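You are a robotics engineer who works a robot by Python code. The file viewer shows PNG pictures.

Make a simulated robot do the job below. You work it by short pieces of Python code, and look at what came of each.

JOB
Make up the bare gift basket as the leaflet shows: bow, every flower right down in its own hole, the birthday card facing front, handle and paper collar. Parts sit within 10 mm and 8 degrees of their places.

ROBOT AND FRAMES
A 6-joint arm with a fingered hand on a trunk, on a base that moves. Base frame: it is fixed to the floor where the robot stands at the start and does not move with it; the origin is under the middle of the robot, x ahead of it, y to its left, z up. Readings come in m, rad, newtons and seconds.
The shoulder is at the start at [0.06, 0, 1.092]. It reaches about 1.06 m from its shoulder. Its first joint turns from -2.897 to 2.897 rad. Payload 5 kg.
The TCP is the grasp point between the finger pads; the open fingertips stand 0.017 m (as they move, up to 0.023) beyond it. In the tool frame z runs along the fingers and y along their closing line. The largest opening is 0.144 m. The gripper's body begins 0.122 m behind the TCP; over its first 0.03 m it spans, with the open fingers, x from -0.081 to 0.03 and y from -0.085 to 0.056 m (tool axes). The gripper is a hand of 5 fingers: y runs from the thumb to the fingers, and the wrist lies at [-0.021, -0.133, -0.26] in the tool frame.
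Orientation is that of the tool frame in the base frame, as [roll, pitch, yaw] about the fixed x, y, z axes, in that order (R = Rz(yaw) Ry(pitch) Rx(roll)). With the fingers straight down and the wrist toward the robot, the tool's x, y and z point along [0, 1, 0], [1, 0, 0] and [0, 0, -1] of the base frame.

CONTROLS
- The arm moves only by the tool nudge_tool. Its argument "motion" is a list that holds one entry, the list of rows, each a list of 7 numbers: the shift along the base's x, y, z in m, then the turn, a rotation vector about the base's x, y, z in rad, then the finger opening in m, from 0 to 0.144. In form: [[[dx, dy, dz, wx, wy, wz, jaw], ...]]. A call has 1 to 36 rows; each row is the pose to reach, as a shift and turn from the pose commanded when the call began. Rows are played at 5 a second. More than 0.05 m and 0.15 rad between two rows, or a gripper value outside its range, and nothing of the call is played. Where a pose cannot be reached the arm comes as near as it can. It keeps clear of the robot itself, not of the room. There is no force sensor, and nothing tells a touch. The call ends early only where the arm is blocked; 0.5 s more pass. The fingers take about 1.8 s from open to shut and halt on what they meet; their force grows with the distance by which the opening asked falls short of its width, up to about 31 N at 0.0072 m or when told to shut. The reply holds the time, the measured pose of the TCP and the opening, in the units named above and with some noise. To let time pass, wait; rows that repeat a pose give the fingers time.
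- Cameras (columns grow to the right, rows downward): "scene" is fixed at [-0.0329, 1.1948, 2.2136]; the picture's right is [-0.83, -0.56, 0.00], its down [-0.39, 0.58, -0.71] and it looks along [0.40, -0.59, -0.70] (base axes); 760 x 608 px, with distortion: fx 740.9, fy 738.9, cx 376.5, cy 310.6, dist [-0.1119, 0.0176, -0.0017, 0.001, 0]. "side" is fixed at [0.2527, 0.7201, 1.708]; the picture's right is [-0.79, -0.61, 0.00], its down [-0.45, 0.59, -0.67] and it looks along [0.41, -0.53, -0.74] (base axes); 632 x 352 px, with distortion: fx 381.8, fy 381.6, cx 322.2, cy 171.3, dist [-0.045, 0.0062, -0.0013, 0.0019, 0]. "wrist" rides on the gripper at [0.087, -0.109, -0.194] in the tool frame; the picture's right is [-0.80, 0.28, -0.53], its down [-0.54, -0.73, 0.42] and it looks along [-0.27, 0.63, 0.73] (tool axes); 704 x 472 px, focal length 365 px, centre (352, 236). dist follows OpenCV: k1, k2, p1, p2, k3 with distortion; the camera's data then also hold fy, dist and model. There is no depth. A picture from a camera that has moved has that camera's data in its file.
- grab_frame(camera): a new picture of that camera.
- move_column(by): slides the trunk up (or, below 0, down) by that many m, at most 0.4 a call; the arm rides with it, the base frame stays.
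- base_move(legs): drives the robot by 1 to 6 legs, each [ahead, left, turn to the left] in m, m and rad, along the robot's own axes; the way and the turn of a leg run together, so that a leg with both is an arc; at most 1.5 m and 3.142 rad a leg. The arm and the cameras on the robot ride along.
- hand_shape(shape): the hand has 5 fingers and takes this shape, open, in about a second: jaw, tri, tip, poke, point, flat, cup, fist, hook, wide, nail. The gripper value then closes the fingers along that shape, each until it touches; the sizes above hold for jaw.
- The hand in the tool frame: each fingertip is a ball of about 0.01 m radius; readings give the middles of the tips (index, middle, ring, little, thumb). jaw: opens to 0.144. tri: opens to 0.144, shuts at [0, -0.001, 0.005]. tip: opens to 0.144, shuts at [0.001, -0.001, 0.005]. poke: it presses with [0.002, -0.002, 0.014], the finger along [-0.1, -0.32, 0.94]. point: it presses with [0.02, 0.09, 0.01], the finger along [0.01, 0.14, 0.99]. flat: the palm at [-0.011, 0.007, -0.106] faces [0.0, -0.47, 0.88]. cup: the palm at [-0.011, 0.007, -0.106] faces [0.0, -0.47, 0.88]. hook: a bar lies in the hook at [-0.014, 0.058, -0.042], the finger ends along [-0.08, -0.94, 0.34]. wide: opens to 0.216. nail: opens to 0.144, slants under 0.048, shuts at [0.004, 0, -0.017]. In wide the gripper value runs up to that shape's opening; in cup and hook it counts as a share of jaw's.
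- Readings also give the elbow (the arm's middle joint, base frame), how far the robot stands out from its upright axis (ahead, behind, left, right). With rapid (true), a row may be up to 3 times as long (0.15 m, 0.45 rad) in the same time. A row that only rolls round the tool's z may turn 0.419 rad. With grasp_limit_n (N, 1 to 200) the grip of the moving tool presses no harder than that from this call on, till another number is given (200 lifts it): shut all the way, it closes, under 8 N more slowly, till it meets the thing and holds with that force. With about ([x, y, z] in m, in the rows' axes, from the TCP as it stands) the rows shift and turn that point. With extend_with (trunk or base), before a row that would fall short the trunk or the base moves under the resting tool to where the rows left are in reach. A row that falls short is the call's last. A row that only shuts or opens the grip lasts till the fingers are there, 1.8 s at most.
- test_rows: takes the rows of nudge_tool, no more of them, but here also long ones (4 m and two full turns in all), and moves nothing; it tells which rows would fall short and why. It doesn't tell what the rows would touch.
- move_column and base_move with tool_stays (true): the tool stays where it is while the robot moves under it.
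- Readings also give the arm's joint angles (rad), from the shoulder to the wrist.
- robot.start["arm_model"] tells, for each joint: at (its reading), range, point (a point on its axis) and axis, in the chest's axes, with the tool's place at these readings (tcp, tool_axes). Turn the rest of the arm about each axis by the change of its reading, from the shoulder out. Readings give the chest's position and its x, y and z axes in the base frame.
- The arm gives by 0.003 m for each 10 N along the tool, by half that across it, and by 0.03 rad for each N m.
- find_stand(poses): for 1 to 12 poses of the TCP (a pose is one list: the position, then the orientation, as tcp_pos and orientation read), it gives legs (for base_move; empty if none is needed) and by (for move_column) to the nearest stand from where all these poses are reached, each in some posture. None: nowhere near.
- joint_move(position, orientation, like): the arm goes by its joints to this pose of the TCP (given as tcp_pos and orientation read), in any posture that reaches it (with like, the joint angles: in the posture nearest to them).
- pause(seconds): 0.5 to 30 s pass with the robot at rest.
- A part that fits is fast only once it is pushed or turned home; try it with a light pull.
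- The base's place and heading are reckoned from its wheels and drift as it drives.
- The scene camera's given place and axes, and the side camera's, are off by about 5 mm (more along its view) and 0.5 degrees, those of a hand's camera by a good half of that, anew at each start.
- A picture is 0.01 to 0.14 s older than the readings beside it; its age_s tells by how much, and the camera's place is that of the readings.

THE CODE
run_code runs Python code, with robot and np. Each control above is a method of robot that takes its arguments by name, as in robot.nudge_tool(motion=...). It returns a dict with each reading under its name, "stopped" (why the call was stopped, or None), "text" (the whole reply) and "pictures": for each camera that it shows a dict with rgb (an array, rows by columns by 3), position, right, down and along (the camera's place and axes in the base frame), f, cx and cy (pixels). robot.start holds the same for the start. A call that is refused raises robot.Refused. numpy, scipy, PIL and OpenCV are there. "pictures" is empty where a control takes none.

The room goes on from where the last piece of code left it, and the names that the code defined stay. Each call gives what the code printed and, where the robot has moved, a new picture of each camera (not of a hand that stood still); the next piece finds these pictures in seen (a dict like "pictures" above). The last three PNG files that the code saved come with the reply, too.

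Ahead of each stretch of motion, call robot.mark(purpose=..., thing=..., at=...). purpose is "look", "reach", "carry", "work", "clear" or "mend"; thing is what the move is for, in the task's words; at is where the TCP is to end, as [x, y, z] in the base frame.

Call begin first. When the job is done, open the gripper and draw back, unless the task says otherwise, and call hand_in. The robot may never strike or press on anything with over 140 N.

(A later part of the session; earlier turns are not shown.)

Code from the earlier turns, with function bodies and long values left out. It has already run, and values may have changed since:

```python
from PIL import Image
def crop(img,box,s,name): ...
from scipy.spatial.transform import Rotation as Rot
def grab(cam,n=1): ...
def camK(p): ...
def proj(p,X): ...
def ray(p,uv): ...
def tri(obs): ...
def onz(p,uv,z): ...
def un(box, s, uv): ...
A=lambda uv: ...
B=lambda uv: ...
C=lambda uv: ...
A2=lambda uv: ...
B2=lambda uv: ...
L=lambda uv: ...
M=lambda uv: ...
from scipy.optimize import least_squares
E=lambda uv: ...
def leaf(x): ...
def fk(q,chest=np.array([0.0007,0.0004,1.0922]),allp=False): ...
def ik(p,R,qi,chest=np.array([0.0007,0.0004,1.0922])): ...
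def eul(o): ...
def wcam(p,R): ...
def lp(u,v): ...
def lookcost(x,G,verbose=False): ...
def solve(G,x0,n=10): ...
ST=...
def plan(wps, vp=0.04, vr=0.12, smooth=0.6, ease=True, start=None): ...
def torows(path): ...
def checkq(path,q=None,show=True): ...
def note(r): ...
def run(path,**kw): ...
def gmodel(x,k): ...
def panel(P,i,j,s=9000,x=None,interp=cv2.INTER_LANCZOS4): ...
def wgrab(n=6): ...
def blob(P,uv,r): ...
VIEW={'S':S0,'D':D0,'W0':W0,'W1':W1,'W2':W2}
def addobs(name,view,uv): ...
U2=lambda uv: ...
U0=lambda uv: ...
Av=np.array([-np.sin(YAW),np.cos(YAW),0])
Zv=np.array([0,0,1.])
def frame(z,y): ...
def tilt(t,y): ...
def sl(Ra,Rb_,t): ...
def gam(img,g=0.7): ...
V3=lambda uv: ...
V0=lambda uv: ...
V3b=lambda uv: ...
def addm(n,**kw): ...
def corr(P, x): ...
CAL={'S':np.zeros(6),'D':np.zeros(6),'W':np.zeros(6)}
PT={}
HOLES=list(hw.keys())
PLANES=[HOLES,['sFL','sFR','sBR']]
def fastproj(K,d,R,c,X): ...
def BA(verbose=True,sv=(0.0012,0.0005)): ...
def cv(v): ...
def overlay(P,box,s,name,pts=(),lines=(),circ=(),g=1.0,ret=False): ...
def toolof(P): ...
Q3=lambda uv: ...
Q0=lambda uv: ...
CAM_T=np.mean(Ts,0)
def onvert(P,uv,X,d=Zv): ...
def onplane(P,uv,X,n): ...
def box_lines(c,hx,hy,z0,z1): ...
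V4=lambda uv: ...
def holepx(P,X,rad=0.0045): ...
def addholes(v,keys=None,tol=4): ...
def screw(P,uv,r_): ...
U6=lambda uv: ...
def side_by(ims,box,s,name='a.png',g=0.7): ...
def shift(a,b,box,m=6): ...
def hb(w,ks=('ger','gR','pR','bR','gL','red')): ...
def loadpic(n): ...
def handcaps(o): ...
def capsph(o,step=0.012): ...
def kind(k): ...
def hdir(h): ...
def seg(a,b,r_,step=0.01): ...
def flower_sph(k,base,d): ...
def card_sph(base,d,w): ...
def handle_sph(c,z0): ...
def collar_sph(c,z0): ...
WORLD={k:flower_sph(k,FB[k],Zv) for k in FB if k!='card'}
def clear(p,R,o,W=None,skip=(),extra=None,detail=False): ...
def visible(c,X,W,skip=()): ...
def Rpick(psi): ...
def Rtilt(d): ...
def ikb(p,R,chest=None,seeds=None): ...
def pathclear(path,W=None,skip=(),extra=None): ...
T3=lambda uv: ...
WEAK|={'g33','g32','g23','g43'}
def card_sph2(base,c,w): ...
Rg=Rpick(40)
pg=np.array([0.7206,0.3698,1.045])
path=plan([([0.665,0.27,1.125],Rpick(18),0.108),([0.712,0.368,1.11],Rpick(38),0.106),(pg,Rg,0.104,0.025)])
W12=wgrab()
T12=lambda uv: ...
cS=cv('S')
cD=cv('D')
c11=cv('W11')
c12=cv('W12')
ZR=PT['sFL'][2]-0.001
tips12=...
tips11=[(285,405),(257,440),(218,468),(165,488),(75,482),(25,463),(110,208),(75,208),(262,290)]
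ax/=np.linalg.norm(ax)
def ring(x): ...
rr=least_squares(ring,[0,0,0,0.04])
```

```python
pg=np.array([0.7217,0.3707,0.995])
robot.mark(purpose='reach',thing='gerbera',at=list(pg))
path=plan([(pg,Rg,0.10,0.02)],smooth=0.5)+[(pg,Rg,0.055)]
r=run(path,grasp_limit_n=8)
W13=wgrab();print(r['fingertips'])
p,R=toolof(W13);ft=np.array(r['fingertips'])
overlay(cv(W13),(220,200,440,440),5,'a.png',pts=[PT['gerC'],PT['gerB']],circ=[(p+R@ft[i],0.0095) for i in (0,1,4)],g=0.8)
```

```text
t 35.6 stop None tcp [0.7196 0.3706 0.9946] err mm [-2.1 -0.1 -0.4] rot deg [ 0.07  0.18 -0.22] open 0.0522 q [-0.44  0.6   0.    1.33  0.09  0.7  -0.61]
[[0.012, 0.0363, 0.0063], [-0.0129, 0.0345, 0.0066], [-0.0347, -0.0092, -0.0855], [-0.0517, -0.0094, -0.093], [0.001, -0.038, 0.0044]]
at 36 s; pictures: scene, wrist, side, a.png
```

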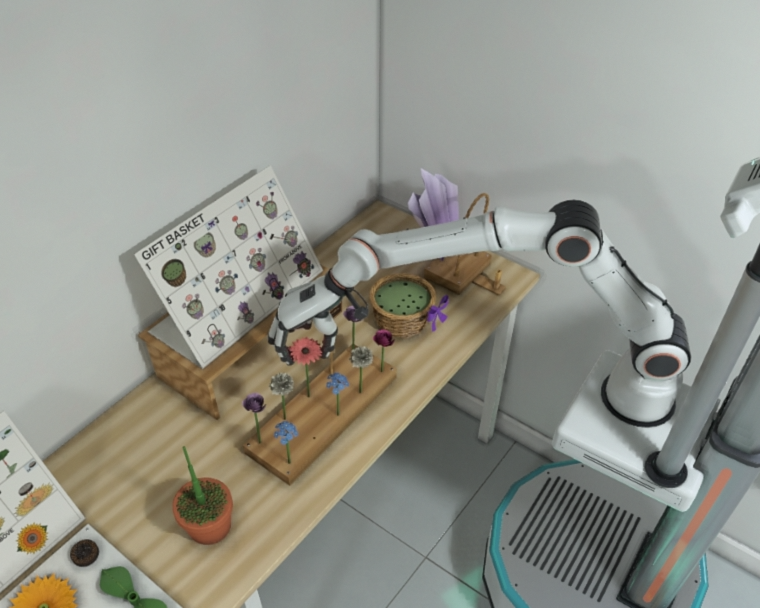

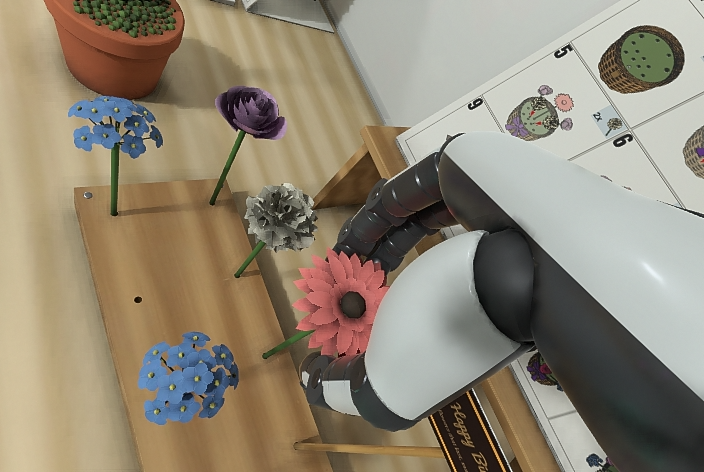

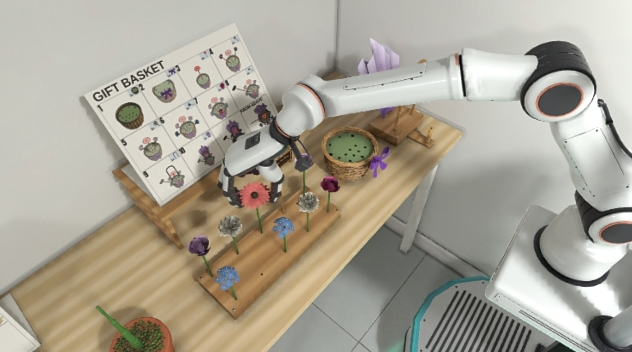

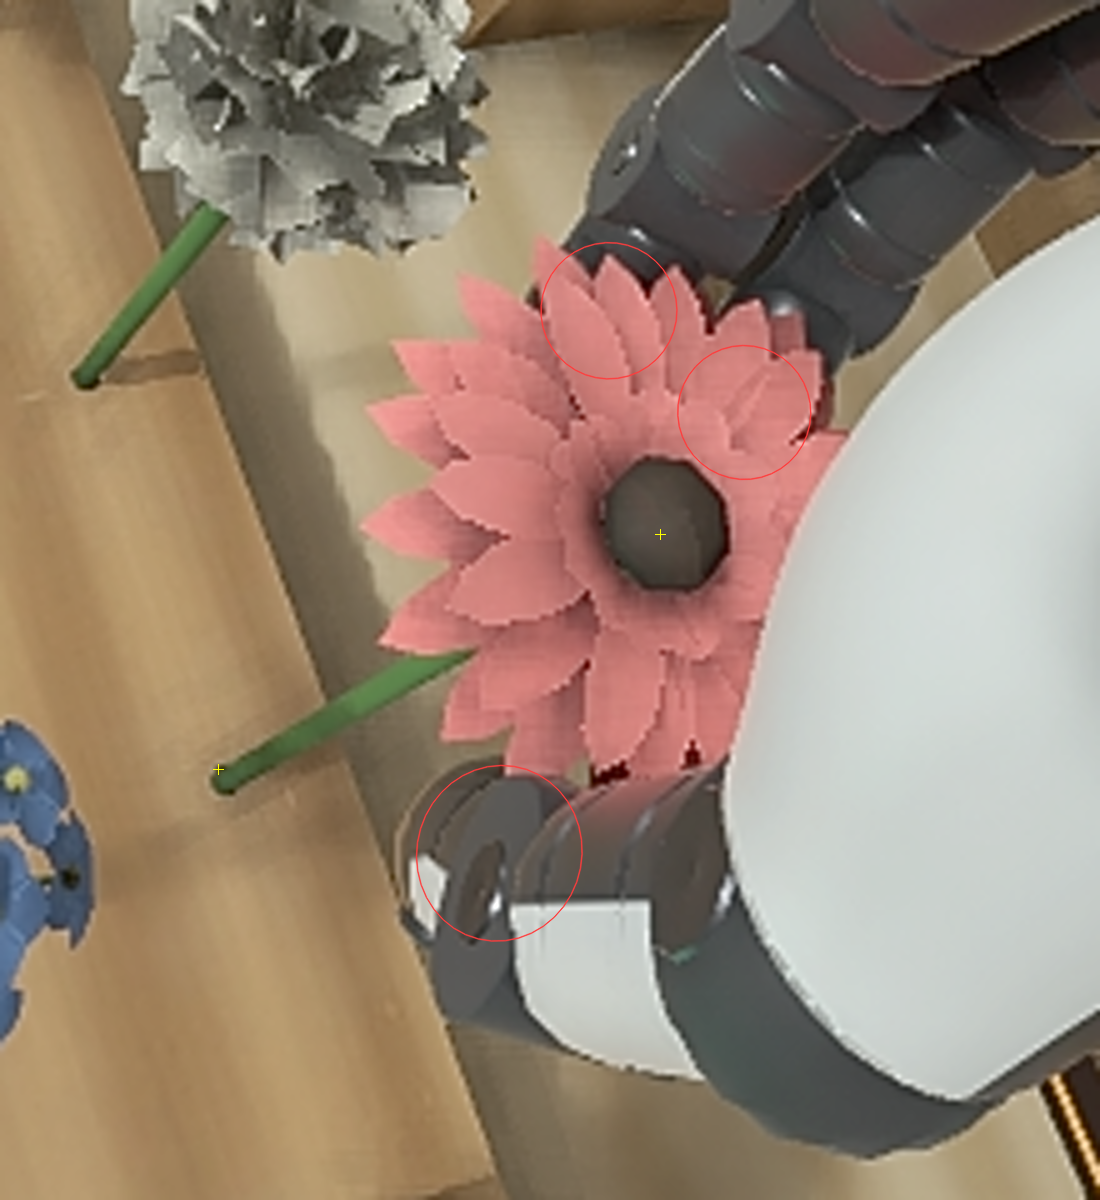

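```python
r=run([(pg,Rg,0.025)],grasp_limit_n=8)
W14=wgrab();print(r['fingertips'])
p,R=toolof(W14);ft=np.array(r['fingertips'])
overlay(cv(W14),(220,200,440,440),5,'a.png',pts=[PT['gerC'],PT['gerB']],circ=[(p+R@ft[i],0.0095) for i in (0,1,4)],g=0.8)
S14=grab('scene',4);D14=grab('side',4);crop(gam(D14['rgb']),(205,130,315,250),8,'b.png')
```

```text
t 36.5 stop None tcp [0.7197 0.3704 0.9946] err mm [-2.  -0.3 -0.4] rot deg [ 0.04  0.22 -0.22] open 0.0492 q [-0.44  0.6   0.    1.33  0.09  0.7  -0.61]
[[0.0122, 0.0354, 0.0054], [-0.0129, 0.0311, 0.0041], [-0.0353, -0.0074, -0.0891], [-0.0522, -0.0092, -0.0974], [-0.0012, -0.036, 0.004]]
at 37 s; pictures: scene, wrist, side, a.png, b.png
```

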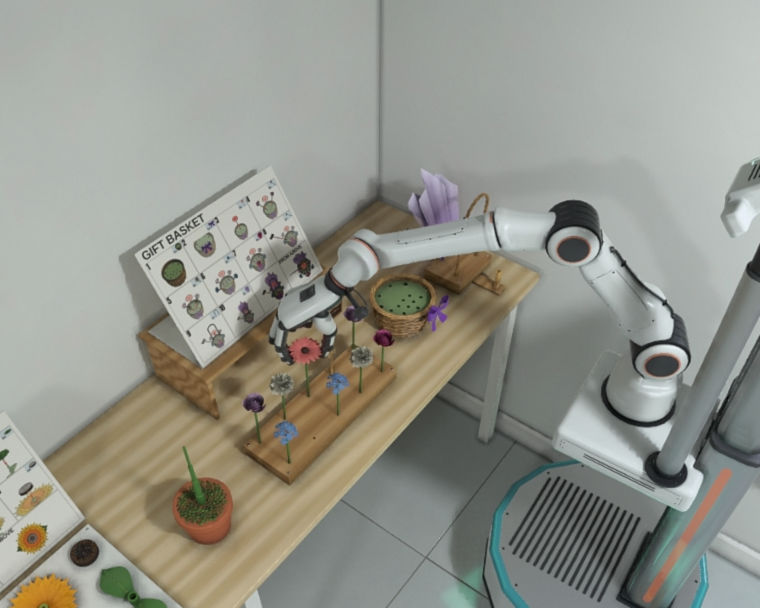

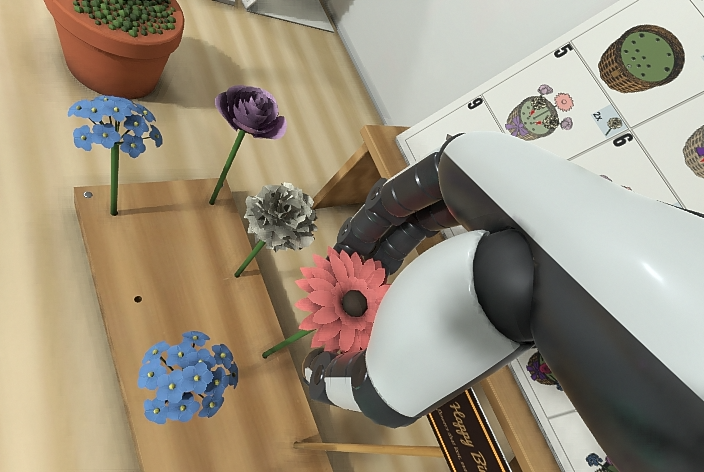

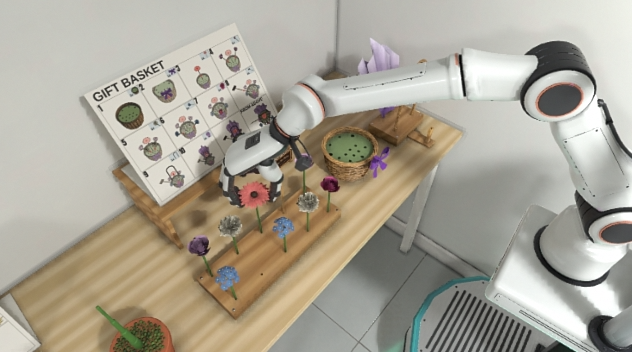

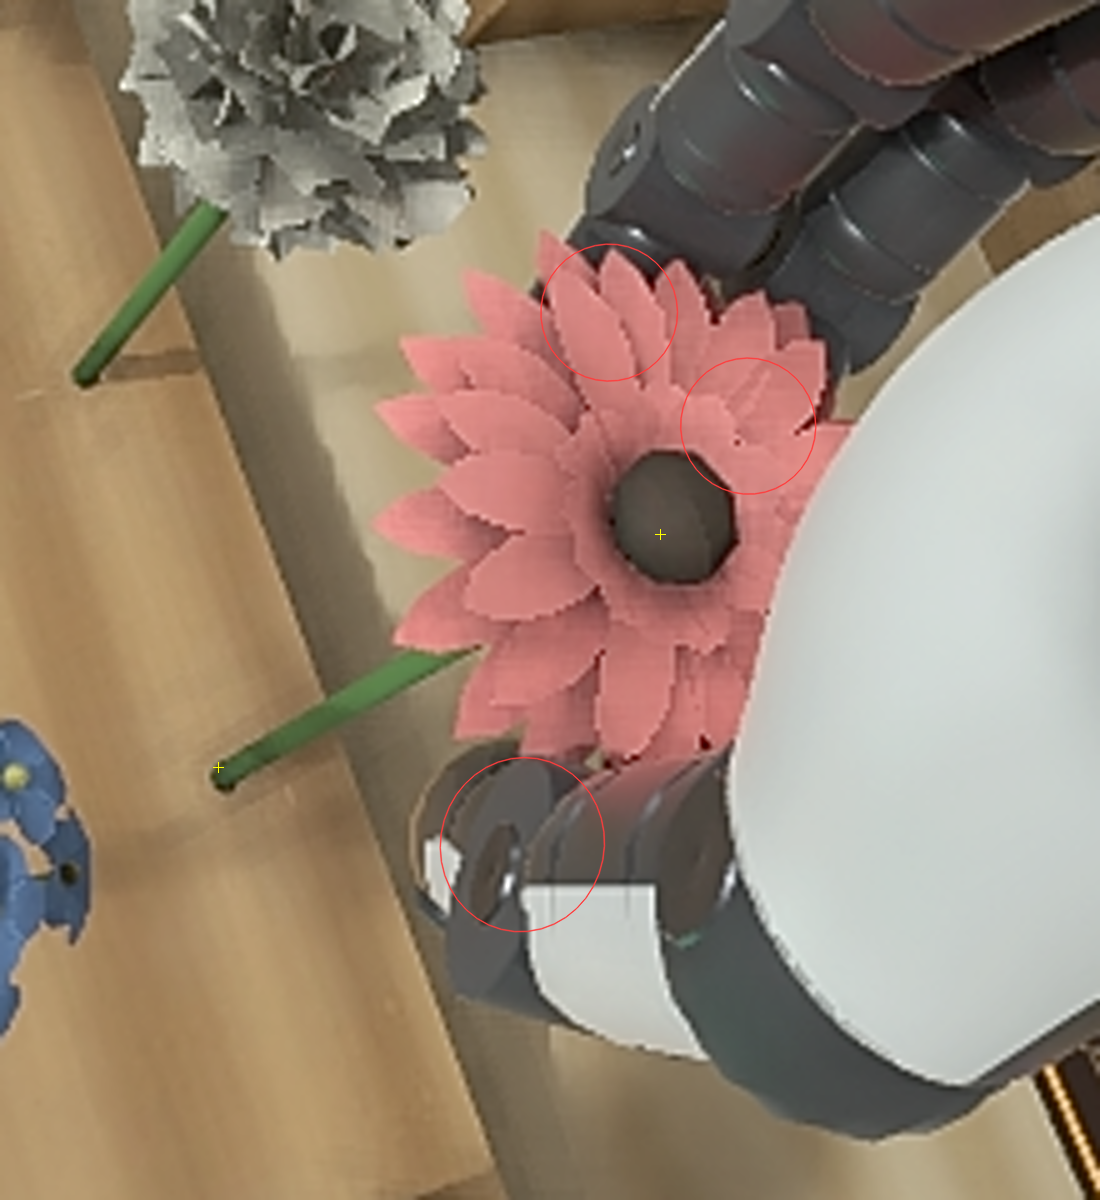

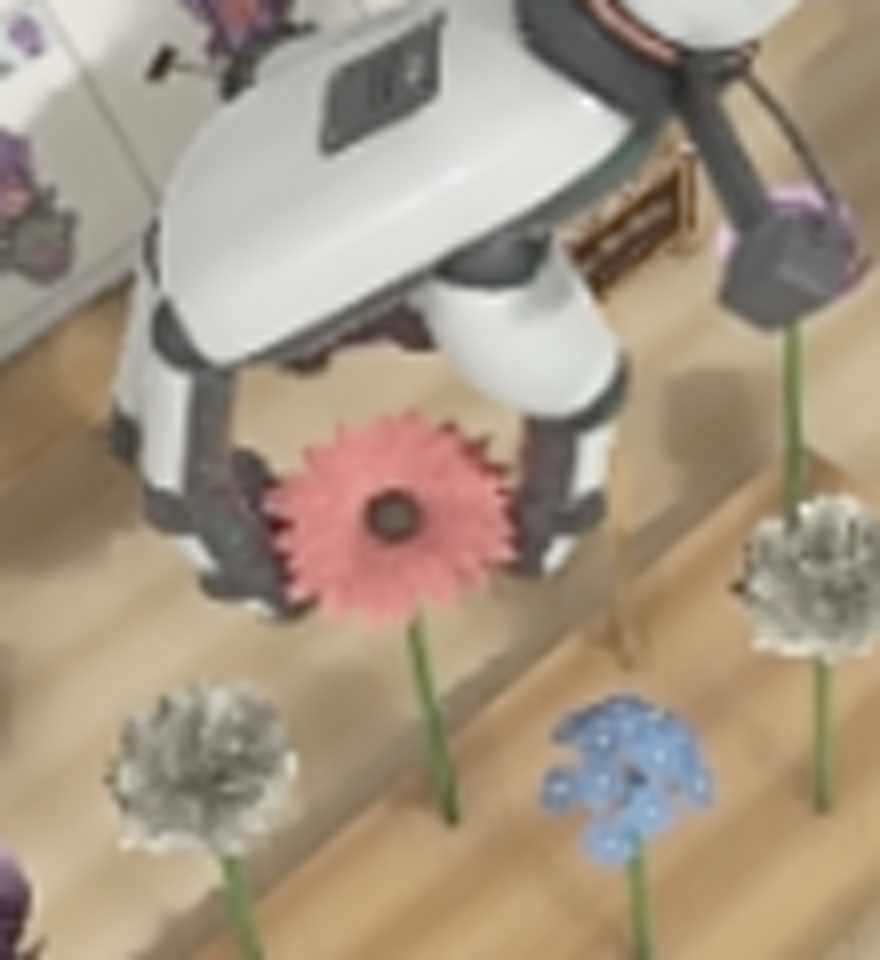

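```python
def held_sph(k,ax=np.array([0,0,1.]),c=np.zeros(3),Lt=None):
    L_,r_=kind(k);return np.array(seg(c,c+ax*(Lt or L_+0.03),0.003)+[[*c,r_*(0.8 if k=='ger' else 1)]])
del WORLD['ger']
ex=held_sph('ger',Lt=0.195)
ph=np.array([PT['ger'][0]-0.004,PT['ger'][1],0.876+0.195+0.018])
path=plan([(pg+[-0.001,0,0.045],Rg,None,0.015),([0.685,0.362,1.13],Rg,None),([0.672,0.30,1.205],Rg,None),([0.672,0.17,1.205],Rg,None),([0.69,0.02,1.14],Rg,None),(ph,Rg,None,0.025)],smooth=0.5)
checkq(path);pathclear(path[3:],extra=ex)
robot.mark(purpose='carry',thing='gerbera',at=[PT['ger'][0],PT['ger'][1],1.04])
r=run(path)
W15=wgrab();S15=grab('scene',6);D15=grab('side',6);print(r['fingertips'])
crop(gam(W15['rgb'],0.8),(180,240,400,420),6,'a.png');crop(gam(D15['rgb']),(310,60,400,180),9,'b.png');crop(gam(S15['rgb']),(360,200,450,330),9,'c.png')
```

```text
n 19 maxerr 0.0000 maxstep 0.09 min|q5| 0.70 end [ 0.18  0.32  0.    1.51  0.3   1.13 -1.45]
min clearance (0.015, 'held', 'card') row 0 of 16
t 41.4 stop None tcp [ 0.6933 -0.0011  1.0883] err mm [ 0.  -2.3 -0.7] rot deg [ 0.07  0.18 -0.22] open 0.0483 q [ 0.19  0.31  0.    1.52  0.3   1.13 -1.45]
[[0.013, 0.0343, 0.0051], [-0.0127, 0.0302, 0.0043], [-0.0354, -0.0066, -0.0921], [-0.0518, -0.0088, -0.1001], [0.0002, -0.0347, 0.0048]]
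at 41 s; pictures: scene, wrist, side, a.png, b.png, c.png
```

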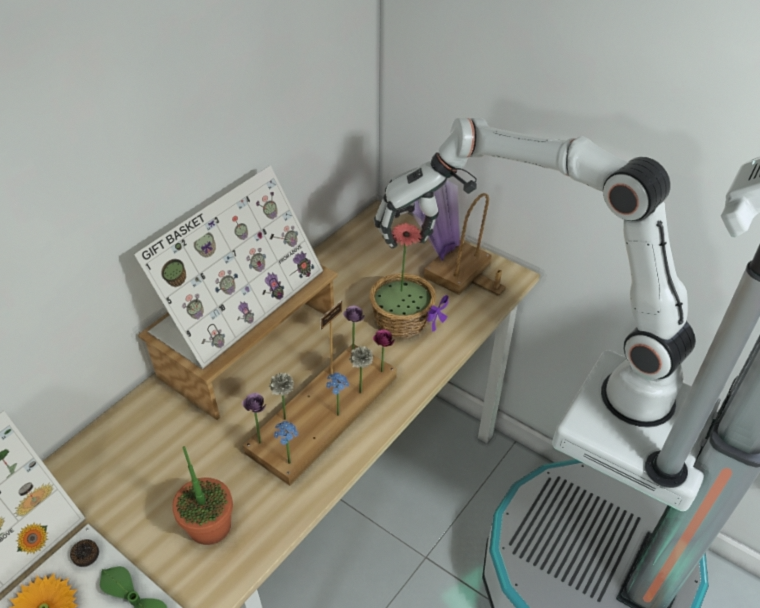

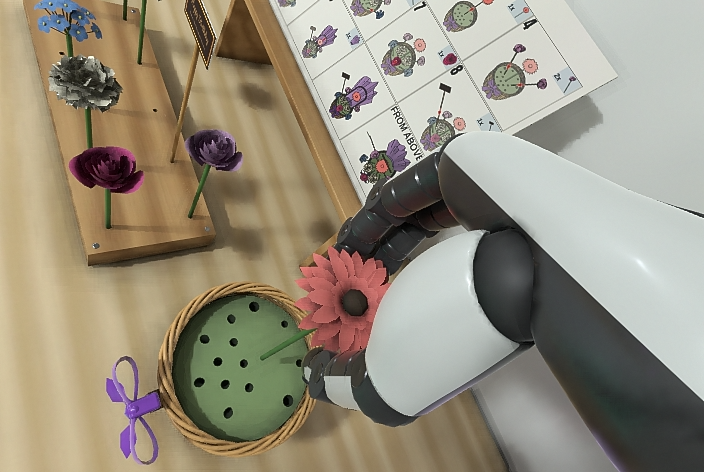

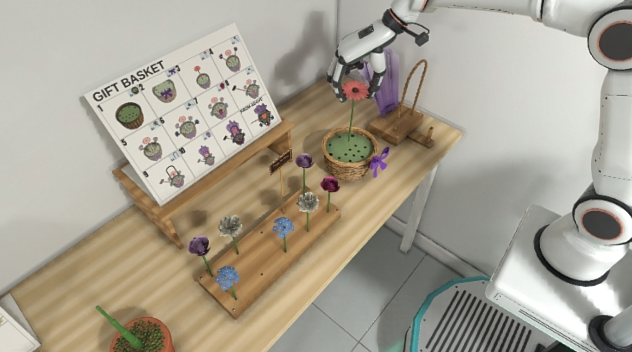

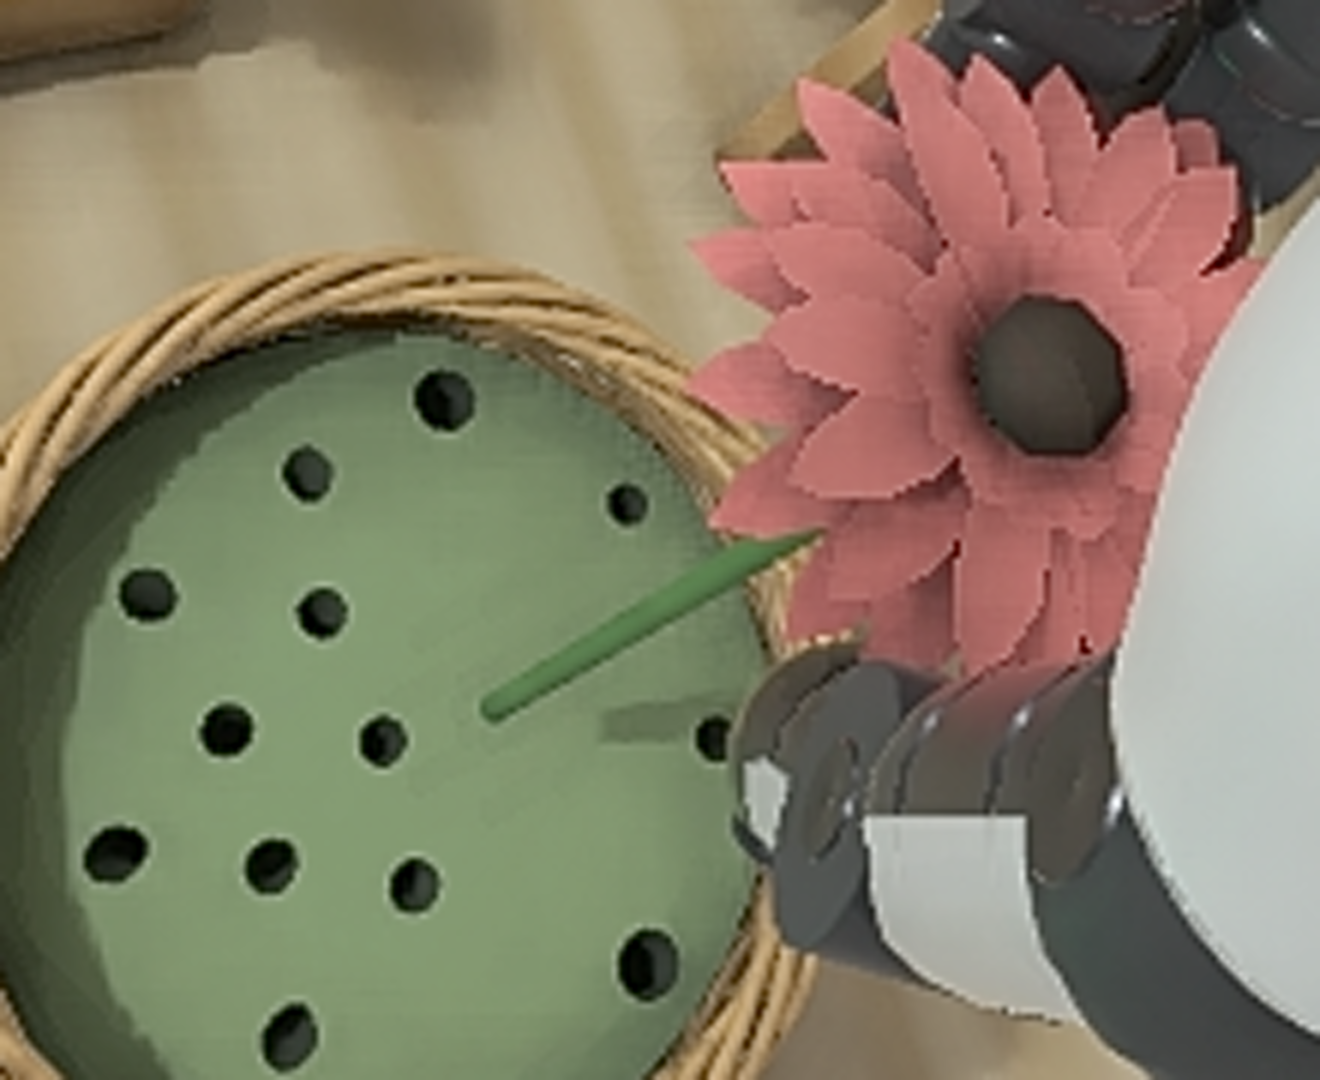

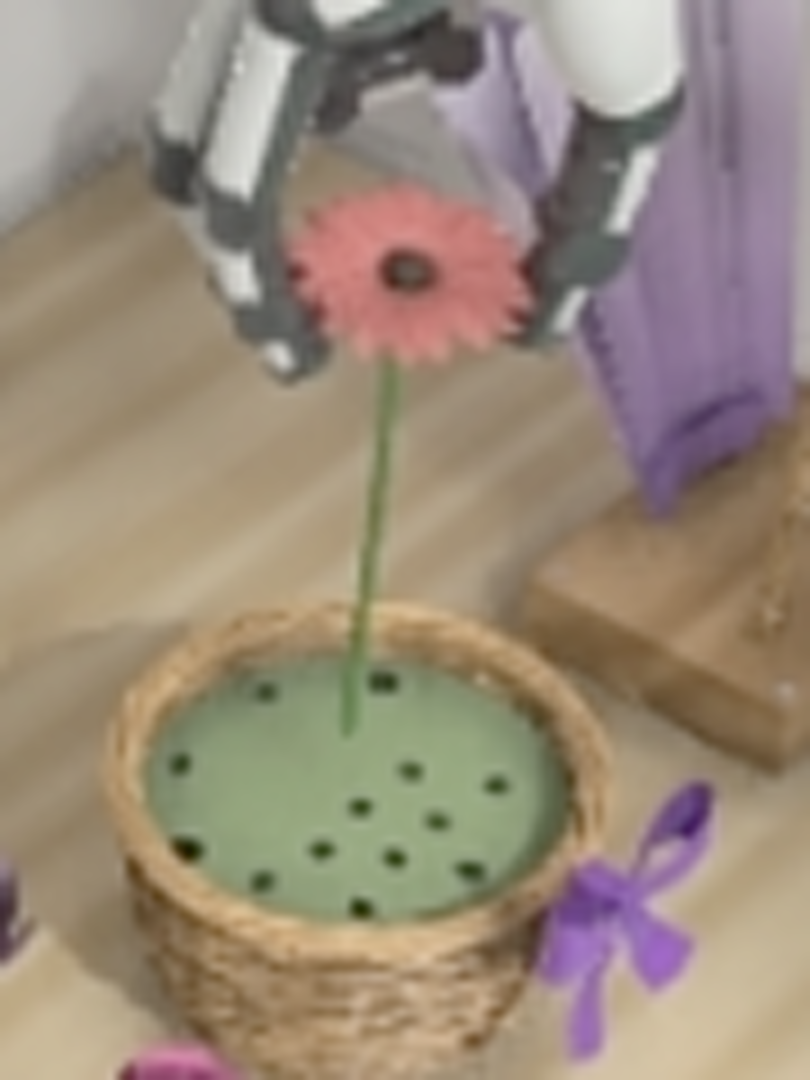

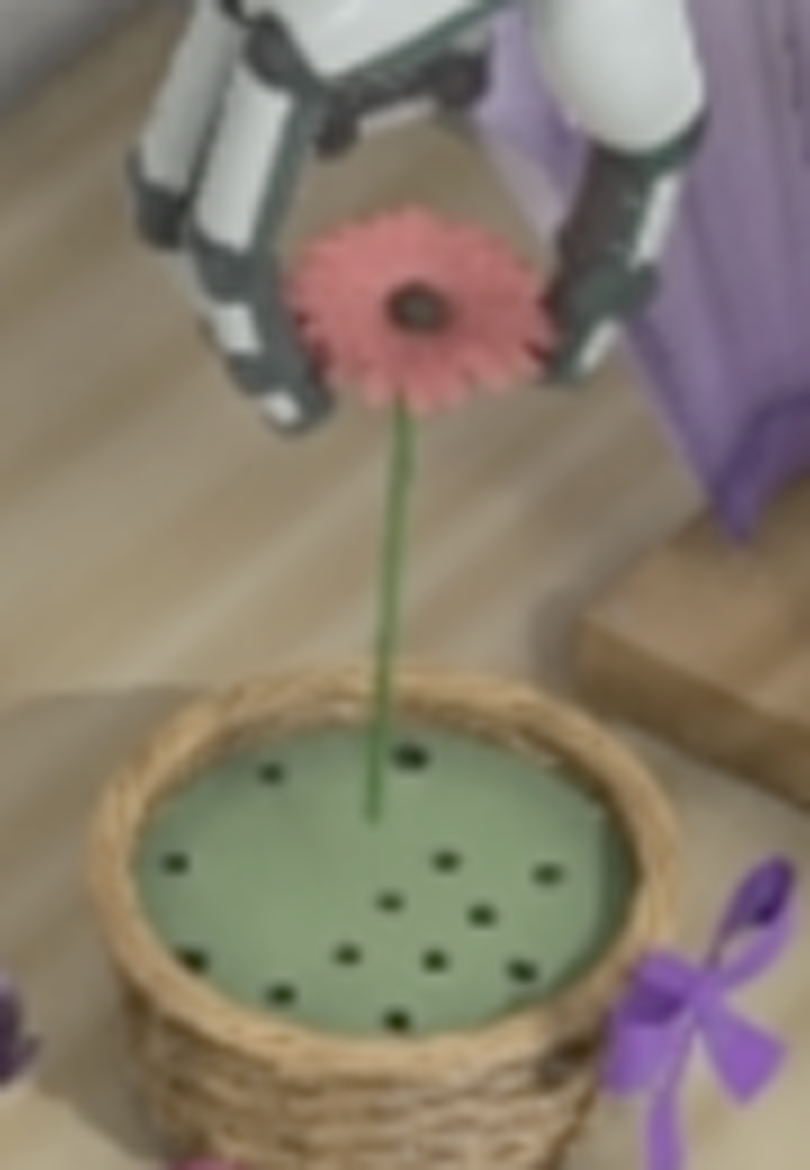

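```python
VIEW['W15']=W15;addholes('W15',[k for k in HOLES if k!='cR'])
for n in('rsFR','rsBR'):
    u=proj(cv('W15'),PT[n])[0];b=screw(W15,u,4.5);print(n,b-u)
    if np.linalg.norm(b-u)<3:addobs(n,'W15',b)
BA(sv=(0.002,0.0008));cS=cv('S');cD=cv('D');c15=cv('W15')
Wc=lambda uv:un((180,240),6,uv);Dc=lambda uv:un((310,60),9,uv);Sc=lambda uv:un((360,200),9,uv)
tip,e=tri([(c15,Wc((494,709))),(cD,Dc((347,731))),(cS,Sc((372,818)))]);print(tip,e)
head,e=tri([(c15,Wc((1050,375))),(cD,Dc((408,271))),(cS,Sc((417,308)))]);print(head,e)
print('len',np.linalg.norm(head-tip),(head-tip)/np.linalg.norm(head-tip),'hole',PT['ger'])
```

```text
hL [-0.5  0.3]; cL [-0.3  0. ]; hR [-0.   0.1]; card [-0.3  0.4]; pL [-0.1  0.4]; ger [0.1 0.3]; pR [0.2 0.3]; bL [-0.1  0.7]; gL [-0.   0.6]; gR [0.2 0.6]; bR [0.4 0.6]; red [0.2 0.7]; 
rsFR [-0.2899  0.2971]
rsBR [0.188  0.4702]
S [ 2.3  6.3  6.9 -0.4 -2.7 -9.5]
D [ 0.7 -1.5  2.1 -0.6  1.6  3.7]
W [ 3.2 -2.1 -0.5  2.4  1.1  1.5]
sd W [1.8 1.5 1.5 1.3 1.3 2.3] sd pt0 [0.7 0.6 3. ]
S 23 rms 0.27 shelf [-0.  -1.2] []
D 23 rms 0.19 shelf [-0.6 -0.4] []
W0 28 rms 0.28 shelf [ 0.  -1.2] [ 0.1 -0.6  0.7  0.4  0.2  0. ]
W1 5 rms 0.26 g32 [0.2 0.6] [ 0.5  0.2 -0.5 -0.   0.2 -0.1]
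W2 21 rms 0.24 shelf [-0.5  1.2] [-0.4  0.  -0.  -0.3  0.2 -0.1]
W3 7 rms 0.12 sFR [ 0.  -0.3] [ 0.1  0.2  0.2 -0.1  0.  -0. ]
W4 2 rms 0.08 sFR [0.  0.1] [ 0.9  0.1  0.3 -0.   0.5 -0.1]
W6 17 rms 0.29 sFR [-0.7  1.5] [ 1.1  0.2  0.3  0.3 -0.3  0.4]
W8 14 rms 0.11 hL [ 0.4 -0. ] [-1.1  0.9  1.5 -0.1 -0.1 -0.4]
W11 17 rms 0.27 lfBR [0.3 1. ] [-0.6 -1.3 -0.6 -0.2 -0.2  0.8]
W12 5 rms 0.16 gerC [0.4 0.2] [-0.3  0.2 -0.6  0.2 -0.1 -0.2]
W15 14 rms 0.15 rsBR [-0.3 -0.1] [ 0.5 -0.6 -1.5 -0.  -0.3 -0. ]
[ 0.7072 -0.0026  0.9026] [array([-0.4,  0.3]), array([0. , 0.1]), array([-0.2, -0.2])]
[0.695  0.0021 1.0999] [array([-1. ,  0.4]), array([-0.1, -0.1]), array([-0.1, -0.1])]
len 0.1977136118350865 [-0.0619  0.0241  0.9978] hole [0.6974 0.0011 0.8759]
at 41 s; pictures: none, as the robot has not moved
```

```python
def minrot(a,b):
    a=a/np.linalg.norm(a);b=b/np.linalg.norm(b);v=np.cross(a,b);n=np.linalg.norm(v)
    return np.eye(3) if n<1e-9 else Rot.from_rotvec(v/n*np.arctan2(n,a@b)).as_matrix()
HELD={}
def setheld(tip,head):
    HELD['tip']=ST['R'].T@(tip-ST['p']);HELD['head']=ST['R'].T@(head-ST['p']);a=HELD['head']-HELD['tip'];HELD['ax']=a/np.linalg.norm(a)
    print('in hand: tip',HELD['tip'],'head',HELD['head'],'len %.4f'%np.linalg.norm(a))
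def posefor(tip,d,Rref=None):
    Rref=ST['R'] if Rref is None else Rref;R=minrot(Rref@HELD['ax'],d)@Rref;return tip-R@HELD['tip'],R
def refine(P,keys,extra=(),show=True,sv=(0.002,0.0008)):
    # per-view pose refinement against visible holes
    c=cv(P);X=[];U=[]
    for k in keys:
        if k in HOLES:
            u,r_=holepx(c,PT[k],0.0062 if k[0]=='h' else 0.0056);b=blob(P,u,r_+1.5)
        else:
            u,r_=holepx(c,PT[k],0.004);b=screw(P,u,r_+1)
        if np.linalg.norm(b-u)<3.5:X.append(PT[k]);U.append(b)
    X=np.array(X);U=np.array(U)
    f=lambda e:np.r_[((proj(corr(P,CAL['W']+e),X)-U)/0.25).ravel(),e[:3]/sv[0],e[3:]/sv[1]]
    r=least_squares(f,np.zeros(6),loss='soft_l1',x_scale=0.001)
    if show:print('refine',len(X),'of',len(keys),np.round(r.x*1000,1),'res',np.round(np.abs(r.fun[:-6]).reshape(-1,2).max(1)*0.25,1))
    return corr(P,CAL['W']+r.x)
setheld(tip,head)
d=hdir('ger');d=Zv
pa,Ra=posefor(PT['ger']+0.003*d,d);pa0,_=posefor(PT['ger']+0.010*d,d)
r=run(plan([(pa0,Ra,None,0.01),(pa,Ra,None,0.005)],smooth=0.4))
W16=wgrab();S16=grab('scene',6);D16=grab('side',6)
c=refine(W16,['hL','card','pL','bL','gL','gR','pR','red','bR'])
def aimview(W,c,S_,D_,h,name='a.png',hw_=28,sp=10,extra=()):
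    tipw=ST['p']+ST['R']@HELD['tip'];ls=[np.array([tipw,tipw+ST['R']@HELD['ax']*0.03])];ims=[];bx={}
    for key,P,half,s in(('W',c,hw_,sp),('D',cv(D_),14,20),('S',cv(S_),14,20)):
        u=np.round(proj(P,PT[h])[0]).astype(int);box=(u[0]-half,u[1]-half-(0 if key=='W' else 4),u[0]+half,u[1]+half-(0 if key=='W' else 4));bx[key]=(box,s,P)
        ims.append(np.vstack([overlay(P,box,s,'',g=0.75,ret=True),overlay(P,box,s,'',pts=[PT[h],tipw,*extra],lines=ls,g=0.75,ret=True)]))
    Image.fromarray(np.hstack(ims)).save(name);AIM.update(bx)
AIM={}
def aimtri(w=None,d_=None,s=None):
    o=[]
    for key,uv,off in(('W',w,0),('D',d_,560),('S',s,1120)):
        if uv is not None:box,sc,P=AIM[key];o.append((P,un(box,sc,(uv[0]-off,uv[1]))))
    return tri(o)
aimview(W16,c,S16,D16,'ger')
```

```text
in hand: tip [-0.0118  0.0082  0.1864] head [-0.0003  0.0019 -0.0109] len 0.1977
t 42.7 stop None tcp [ 0.6939 -0.0001  1.0668] err mm [-1.1 -0.5  1. ] rot deg [-0.16 -0.01 -0.28] open 0.0476 q [ 0.19  0.37  0.    1.48  0.28  1.16 -1.44]
refine 9 of 9 [-1.4 -0.7 -3.4 -0.1 -1.   0.4] res [0.3 0.1 0.1 0.  0.  0.  0.  0.1 0.1]
at 43 s; pictures: scene, wrist, side, a.png
```

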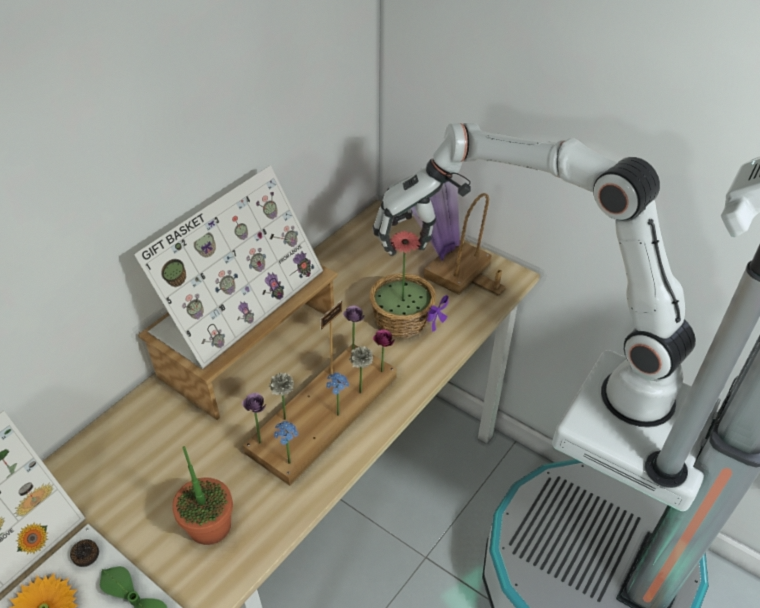

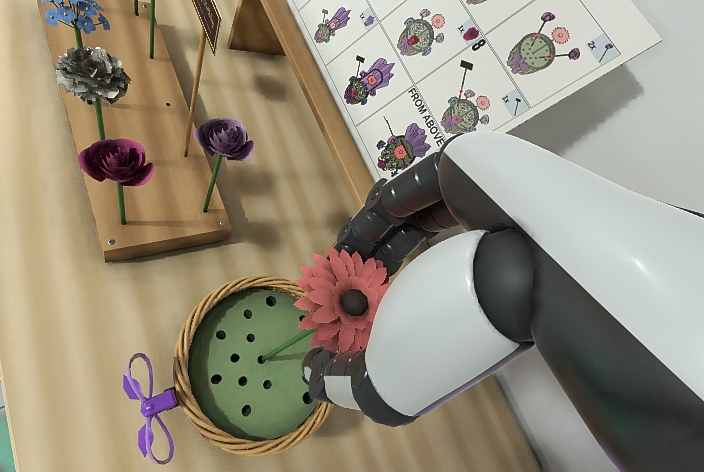

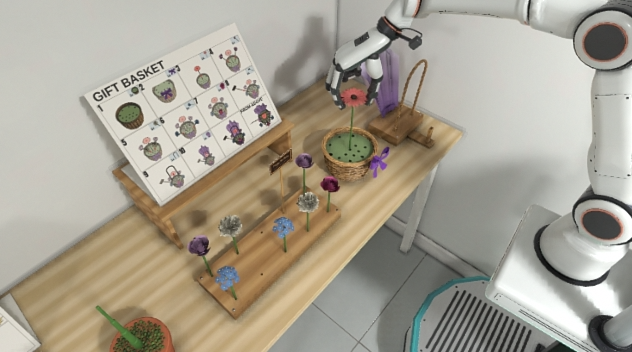

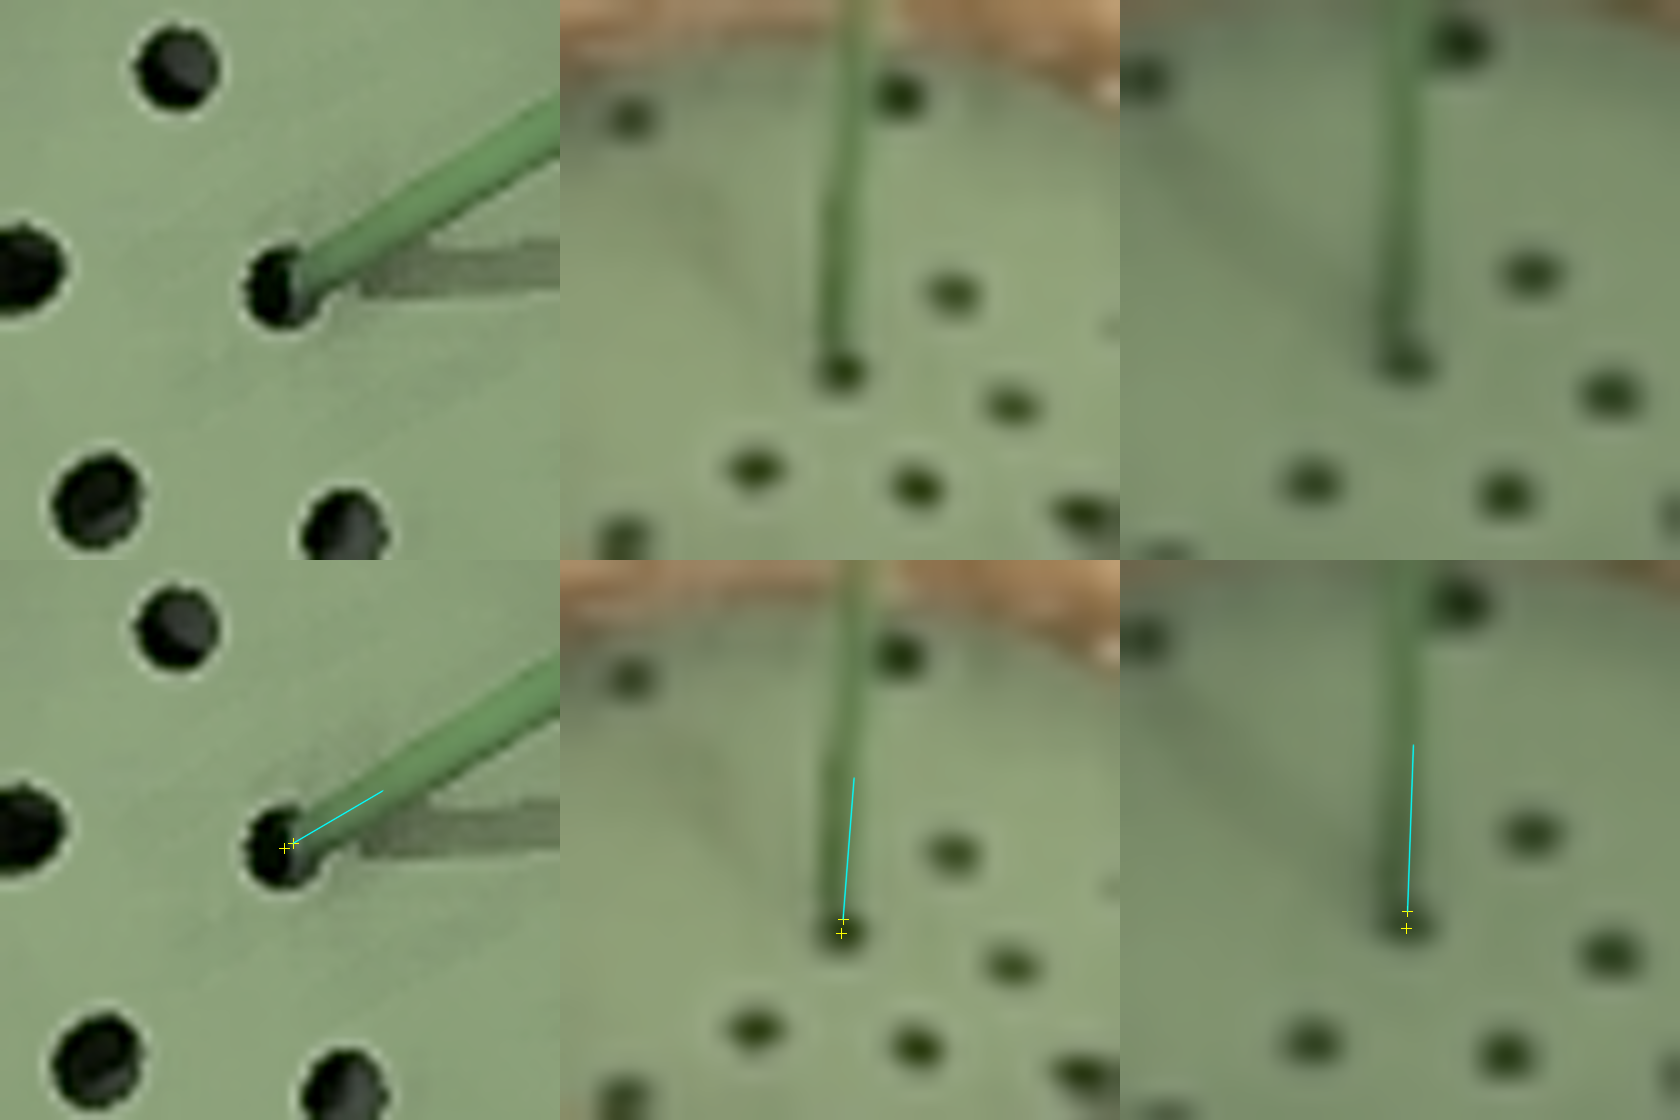

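```python
print(un(AIM['W'][0],10,(313,277)),Wc((494,709)))
t2,e=aimtri((313,277),(831,355),(1396,345));print(t2,e,t2-PT['ger'])
dl=PT['ger']-t2;dl-=d*(dl@d);print(dl)
h0=(t2-PT['ger'])@d
p1_=ST['p']+dl;Ra=ST['R']
p2_=p1_-d*(h0+0.026)
robot.mark(purpose='work',thing='gerbera',at=list(p2_))
path=[(p1_,Ra,ST['o']),(p1_,Ra,ST['o'])]+plan([(p1_-d*(h0+0.004),Ra,None,0.004),(p2_,Ra,None,0.008)],start=(p1_,Ra,ST['o']),smooth=0.4)
r=run(path)
W17=wgrab();S17=grab('scene',4);D17=grab('side',4);print(r['fingertips'])
side_by([W16,W17],(230,240,400,400),5);print(shift(W16,W17,(335,285,365,320)))
```

```text
(np.float64(263.85), np.float64(358.25)) (261.9166666666667, 357.75)
[0.6996 0.0007 0.8784] [array([-0.1,  0.1]), array([ 0., -0.]), array([-0.1,  0. ])] [ 0.0022 -0.0004  0.0024]
[-0.0022  0.0004  0.    ]
t 44.7 stop None tcp [0.6933 0.0008 1.0376] err mm [0.5 0.  0.2] rot deg [-0.36  0.05 -0.16] open 0.0476 q [ 0.19  0.39  0.    1.53  0.32  1.1  -1.46]
[[0.013, 0.0343, 0.0051], [-0.0127, 0.0302, 0.0043], [-0.036, -0.0058, -0.0935], [-0.0518, -0.0088, -0.1001], [0.0002, -0.0347, 0.0048]]
(array([0.125, 0.   ]), 0.99)
at 45 s; pictures: scene, wrist, side, a.png
```

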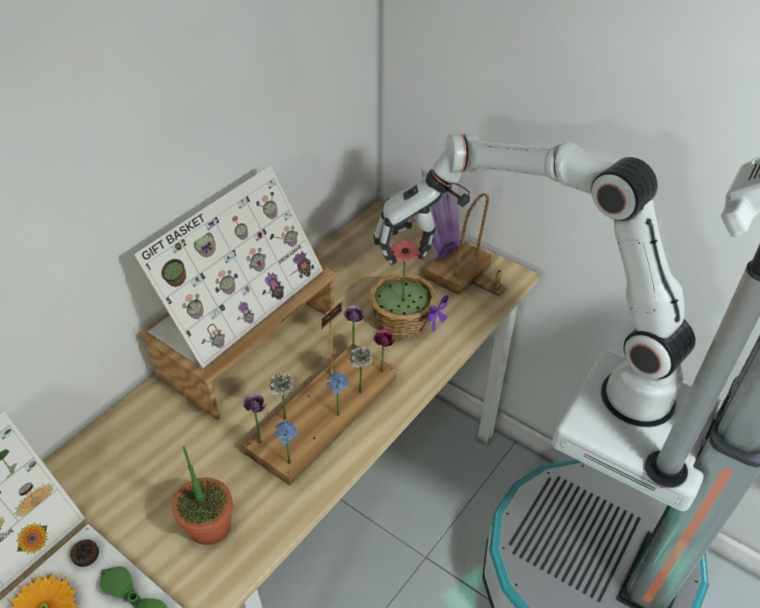

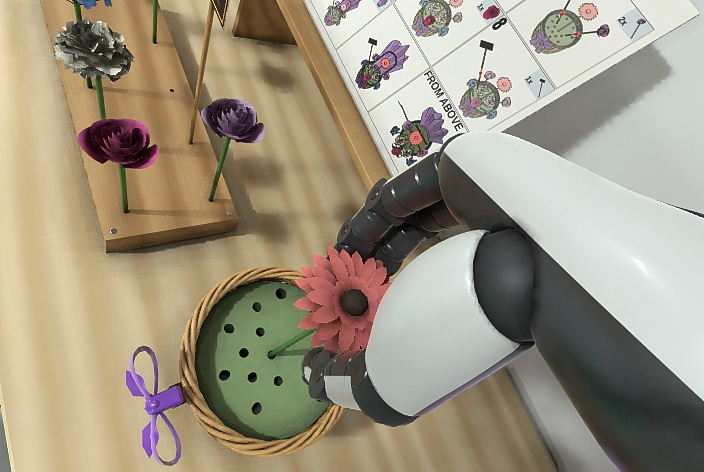

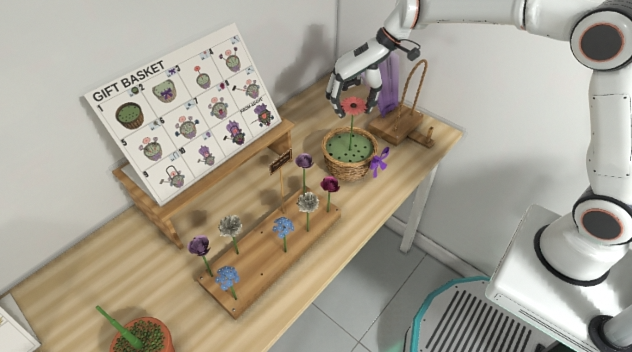

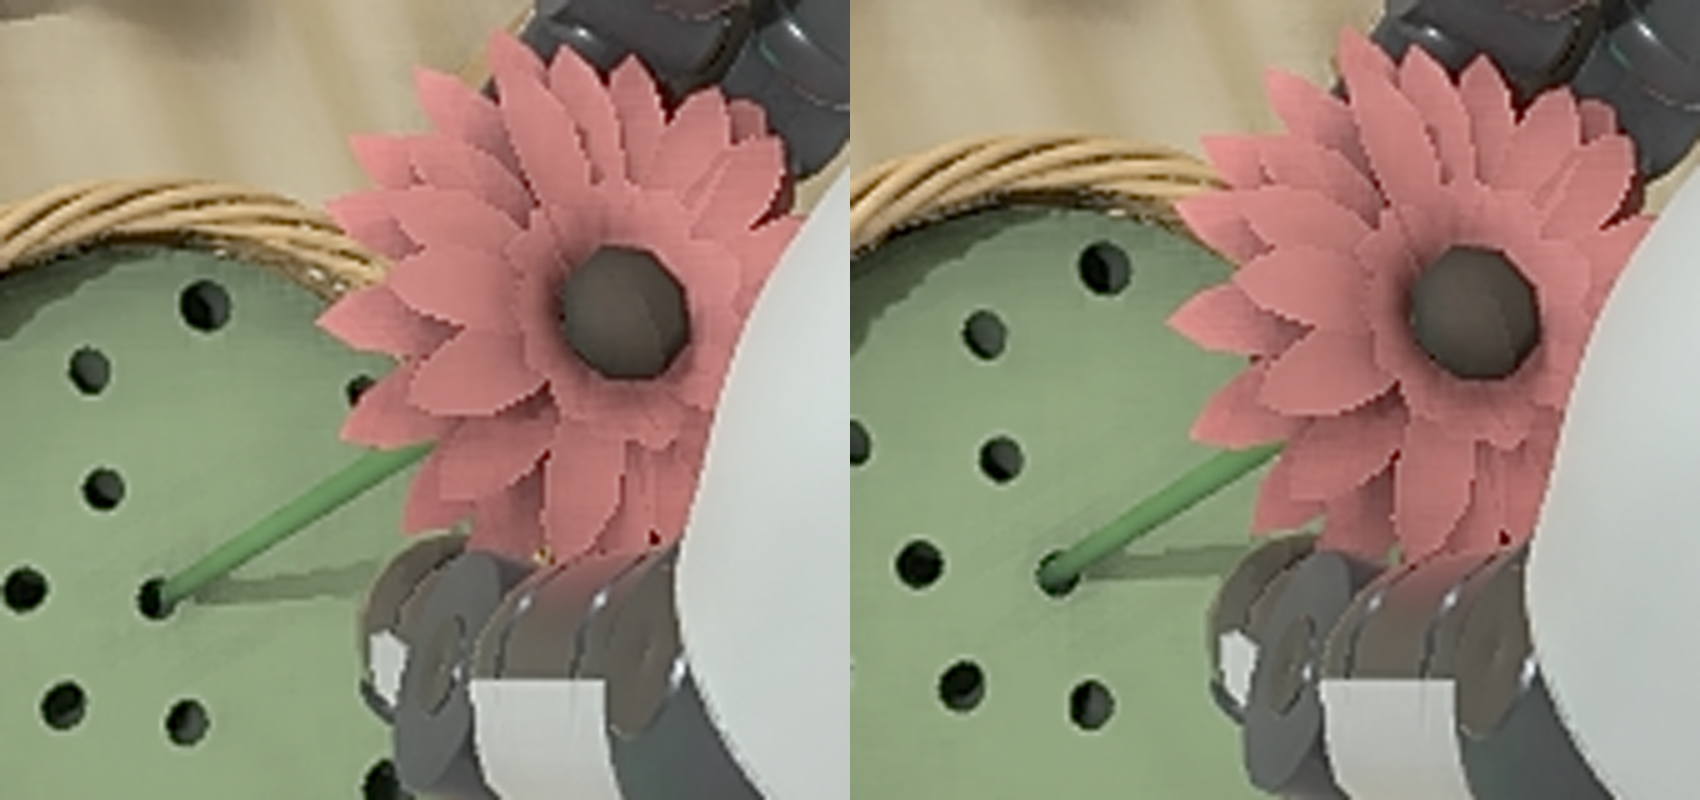

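```python
p3_=p2_-d*0.007
r=run(plan([(p3_,Ra,None,0.004)],smooth=0.3))
W18=wgrab();S18=grab('scene',4);D18=grab('side',4);print(r['fingertips'])
side_by([W17,W18],(230,240,400,400),5);print(shift(W17,W18,(335,285,365,320)))
ks=['hL','card','pL','bL','gL','gR','pR','red','bR']
c17=refine(W17,ks);c18=refine(W18,ks);print(c18['position']-c17['position'])
def headc(c,Wp,S_,D_,guess):
    o=[]
    for P,r_ in((c,17),(cv(D_),5),(cv(S_),5)):
        im={'rgb':P['rgb'][:,:,[0,0,0]]};o.append((P,blob(im,proj(P,guess)[0],r_)))
    return tri(o)
for c_,w,s,dd,pp in((c17,W17,S17,D17,p2_),(c18,W18,S18,D18,p3_)):print(headc(c_,w,s,dd,pp+Ra@HELD['head']))
```

```text
t 45.5 stop None tcp [0.6923 0.0003 1.0318] err mm [-0.5 -0.5  1.4] rot deg [-0.31  0.08 -0.21] open 0.0476 q [ 0.19  0.39  0.    1.54  0.34  1.09 -1.47]
[[0.013, 0.0343, 0.0051], [-0.0127, 0.0302, 0.0043], [-0.036, -0.0058, -0.0935], [-0.0518, -0.0088, -0.1001], [0.0002, -0.0347, 0.0048]]
(array([0.125, 0.   ]), 0.99)
refine 9 of 9 [-1.  -0.7 -4.7 -0.2 -0.6  1. ] res [0.2 0.1 0.1 0.  0.  0.1 0.1 0.1 0.2]
refine 9 of 9 [-1.5 -0.5 -3.7 -0.2 -1.4  0.2] res [0.2 0.1 0.1 0.  0.1 0.  0.1 0.2 0.1]
[ 0.0002 -0.0003 -0.0069]
(array([0.6954, 0.0032, 1.048 ]), [array([-0.6,  0.2]), array([0., 0.]), array([-0.2, -0.2])])
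(array([0.6951, 0.0028, 1.0417]), [array([-0.8,  0.4]), array([-0.2, -0. ]), array([ 0.1, -0.1])])
at 46 s; pictures: scene, wrist, side, a.png
```

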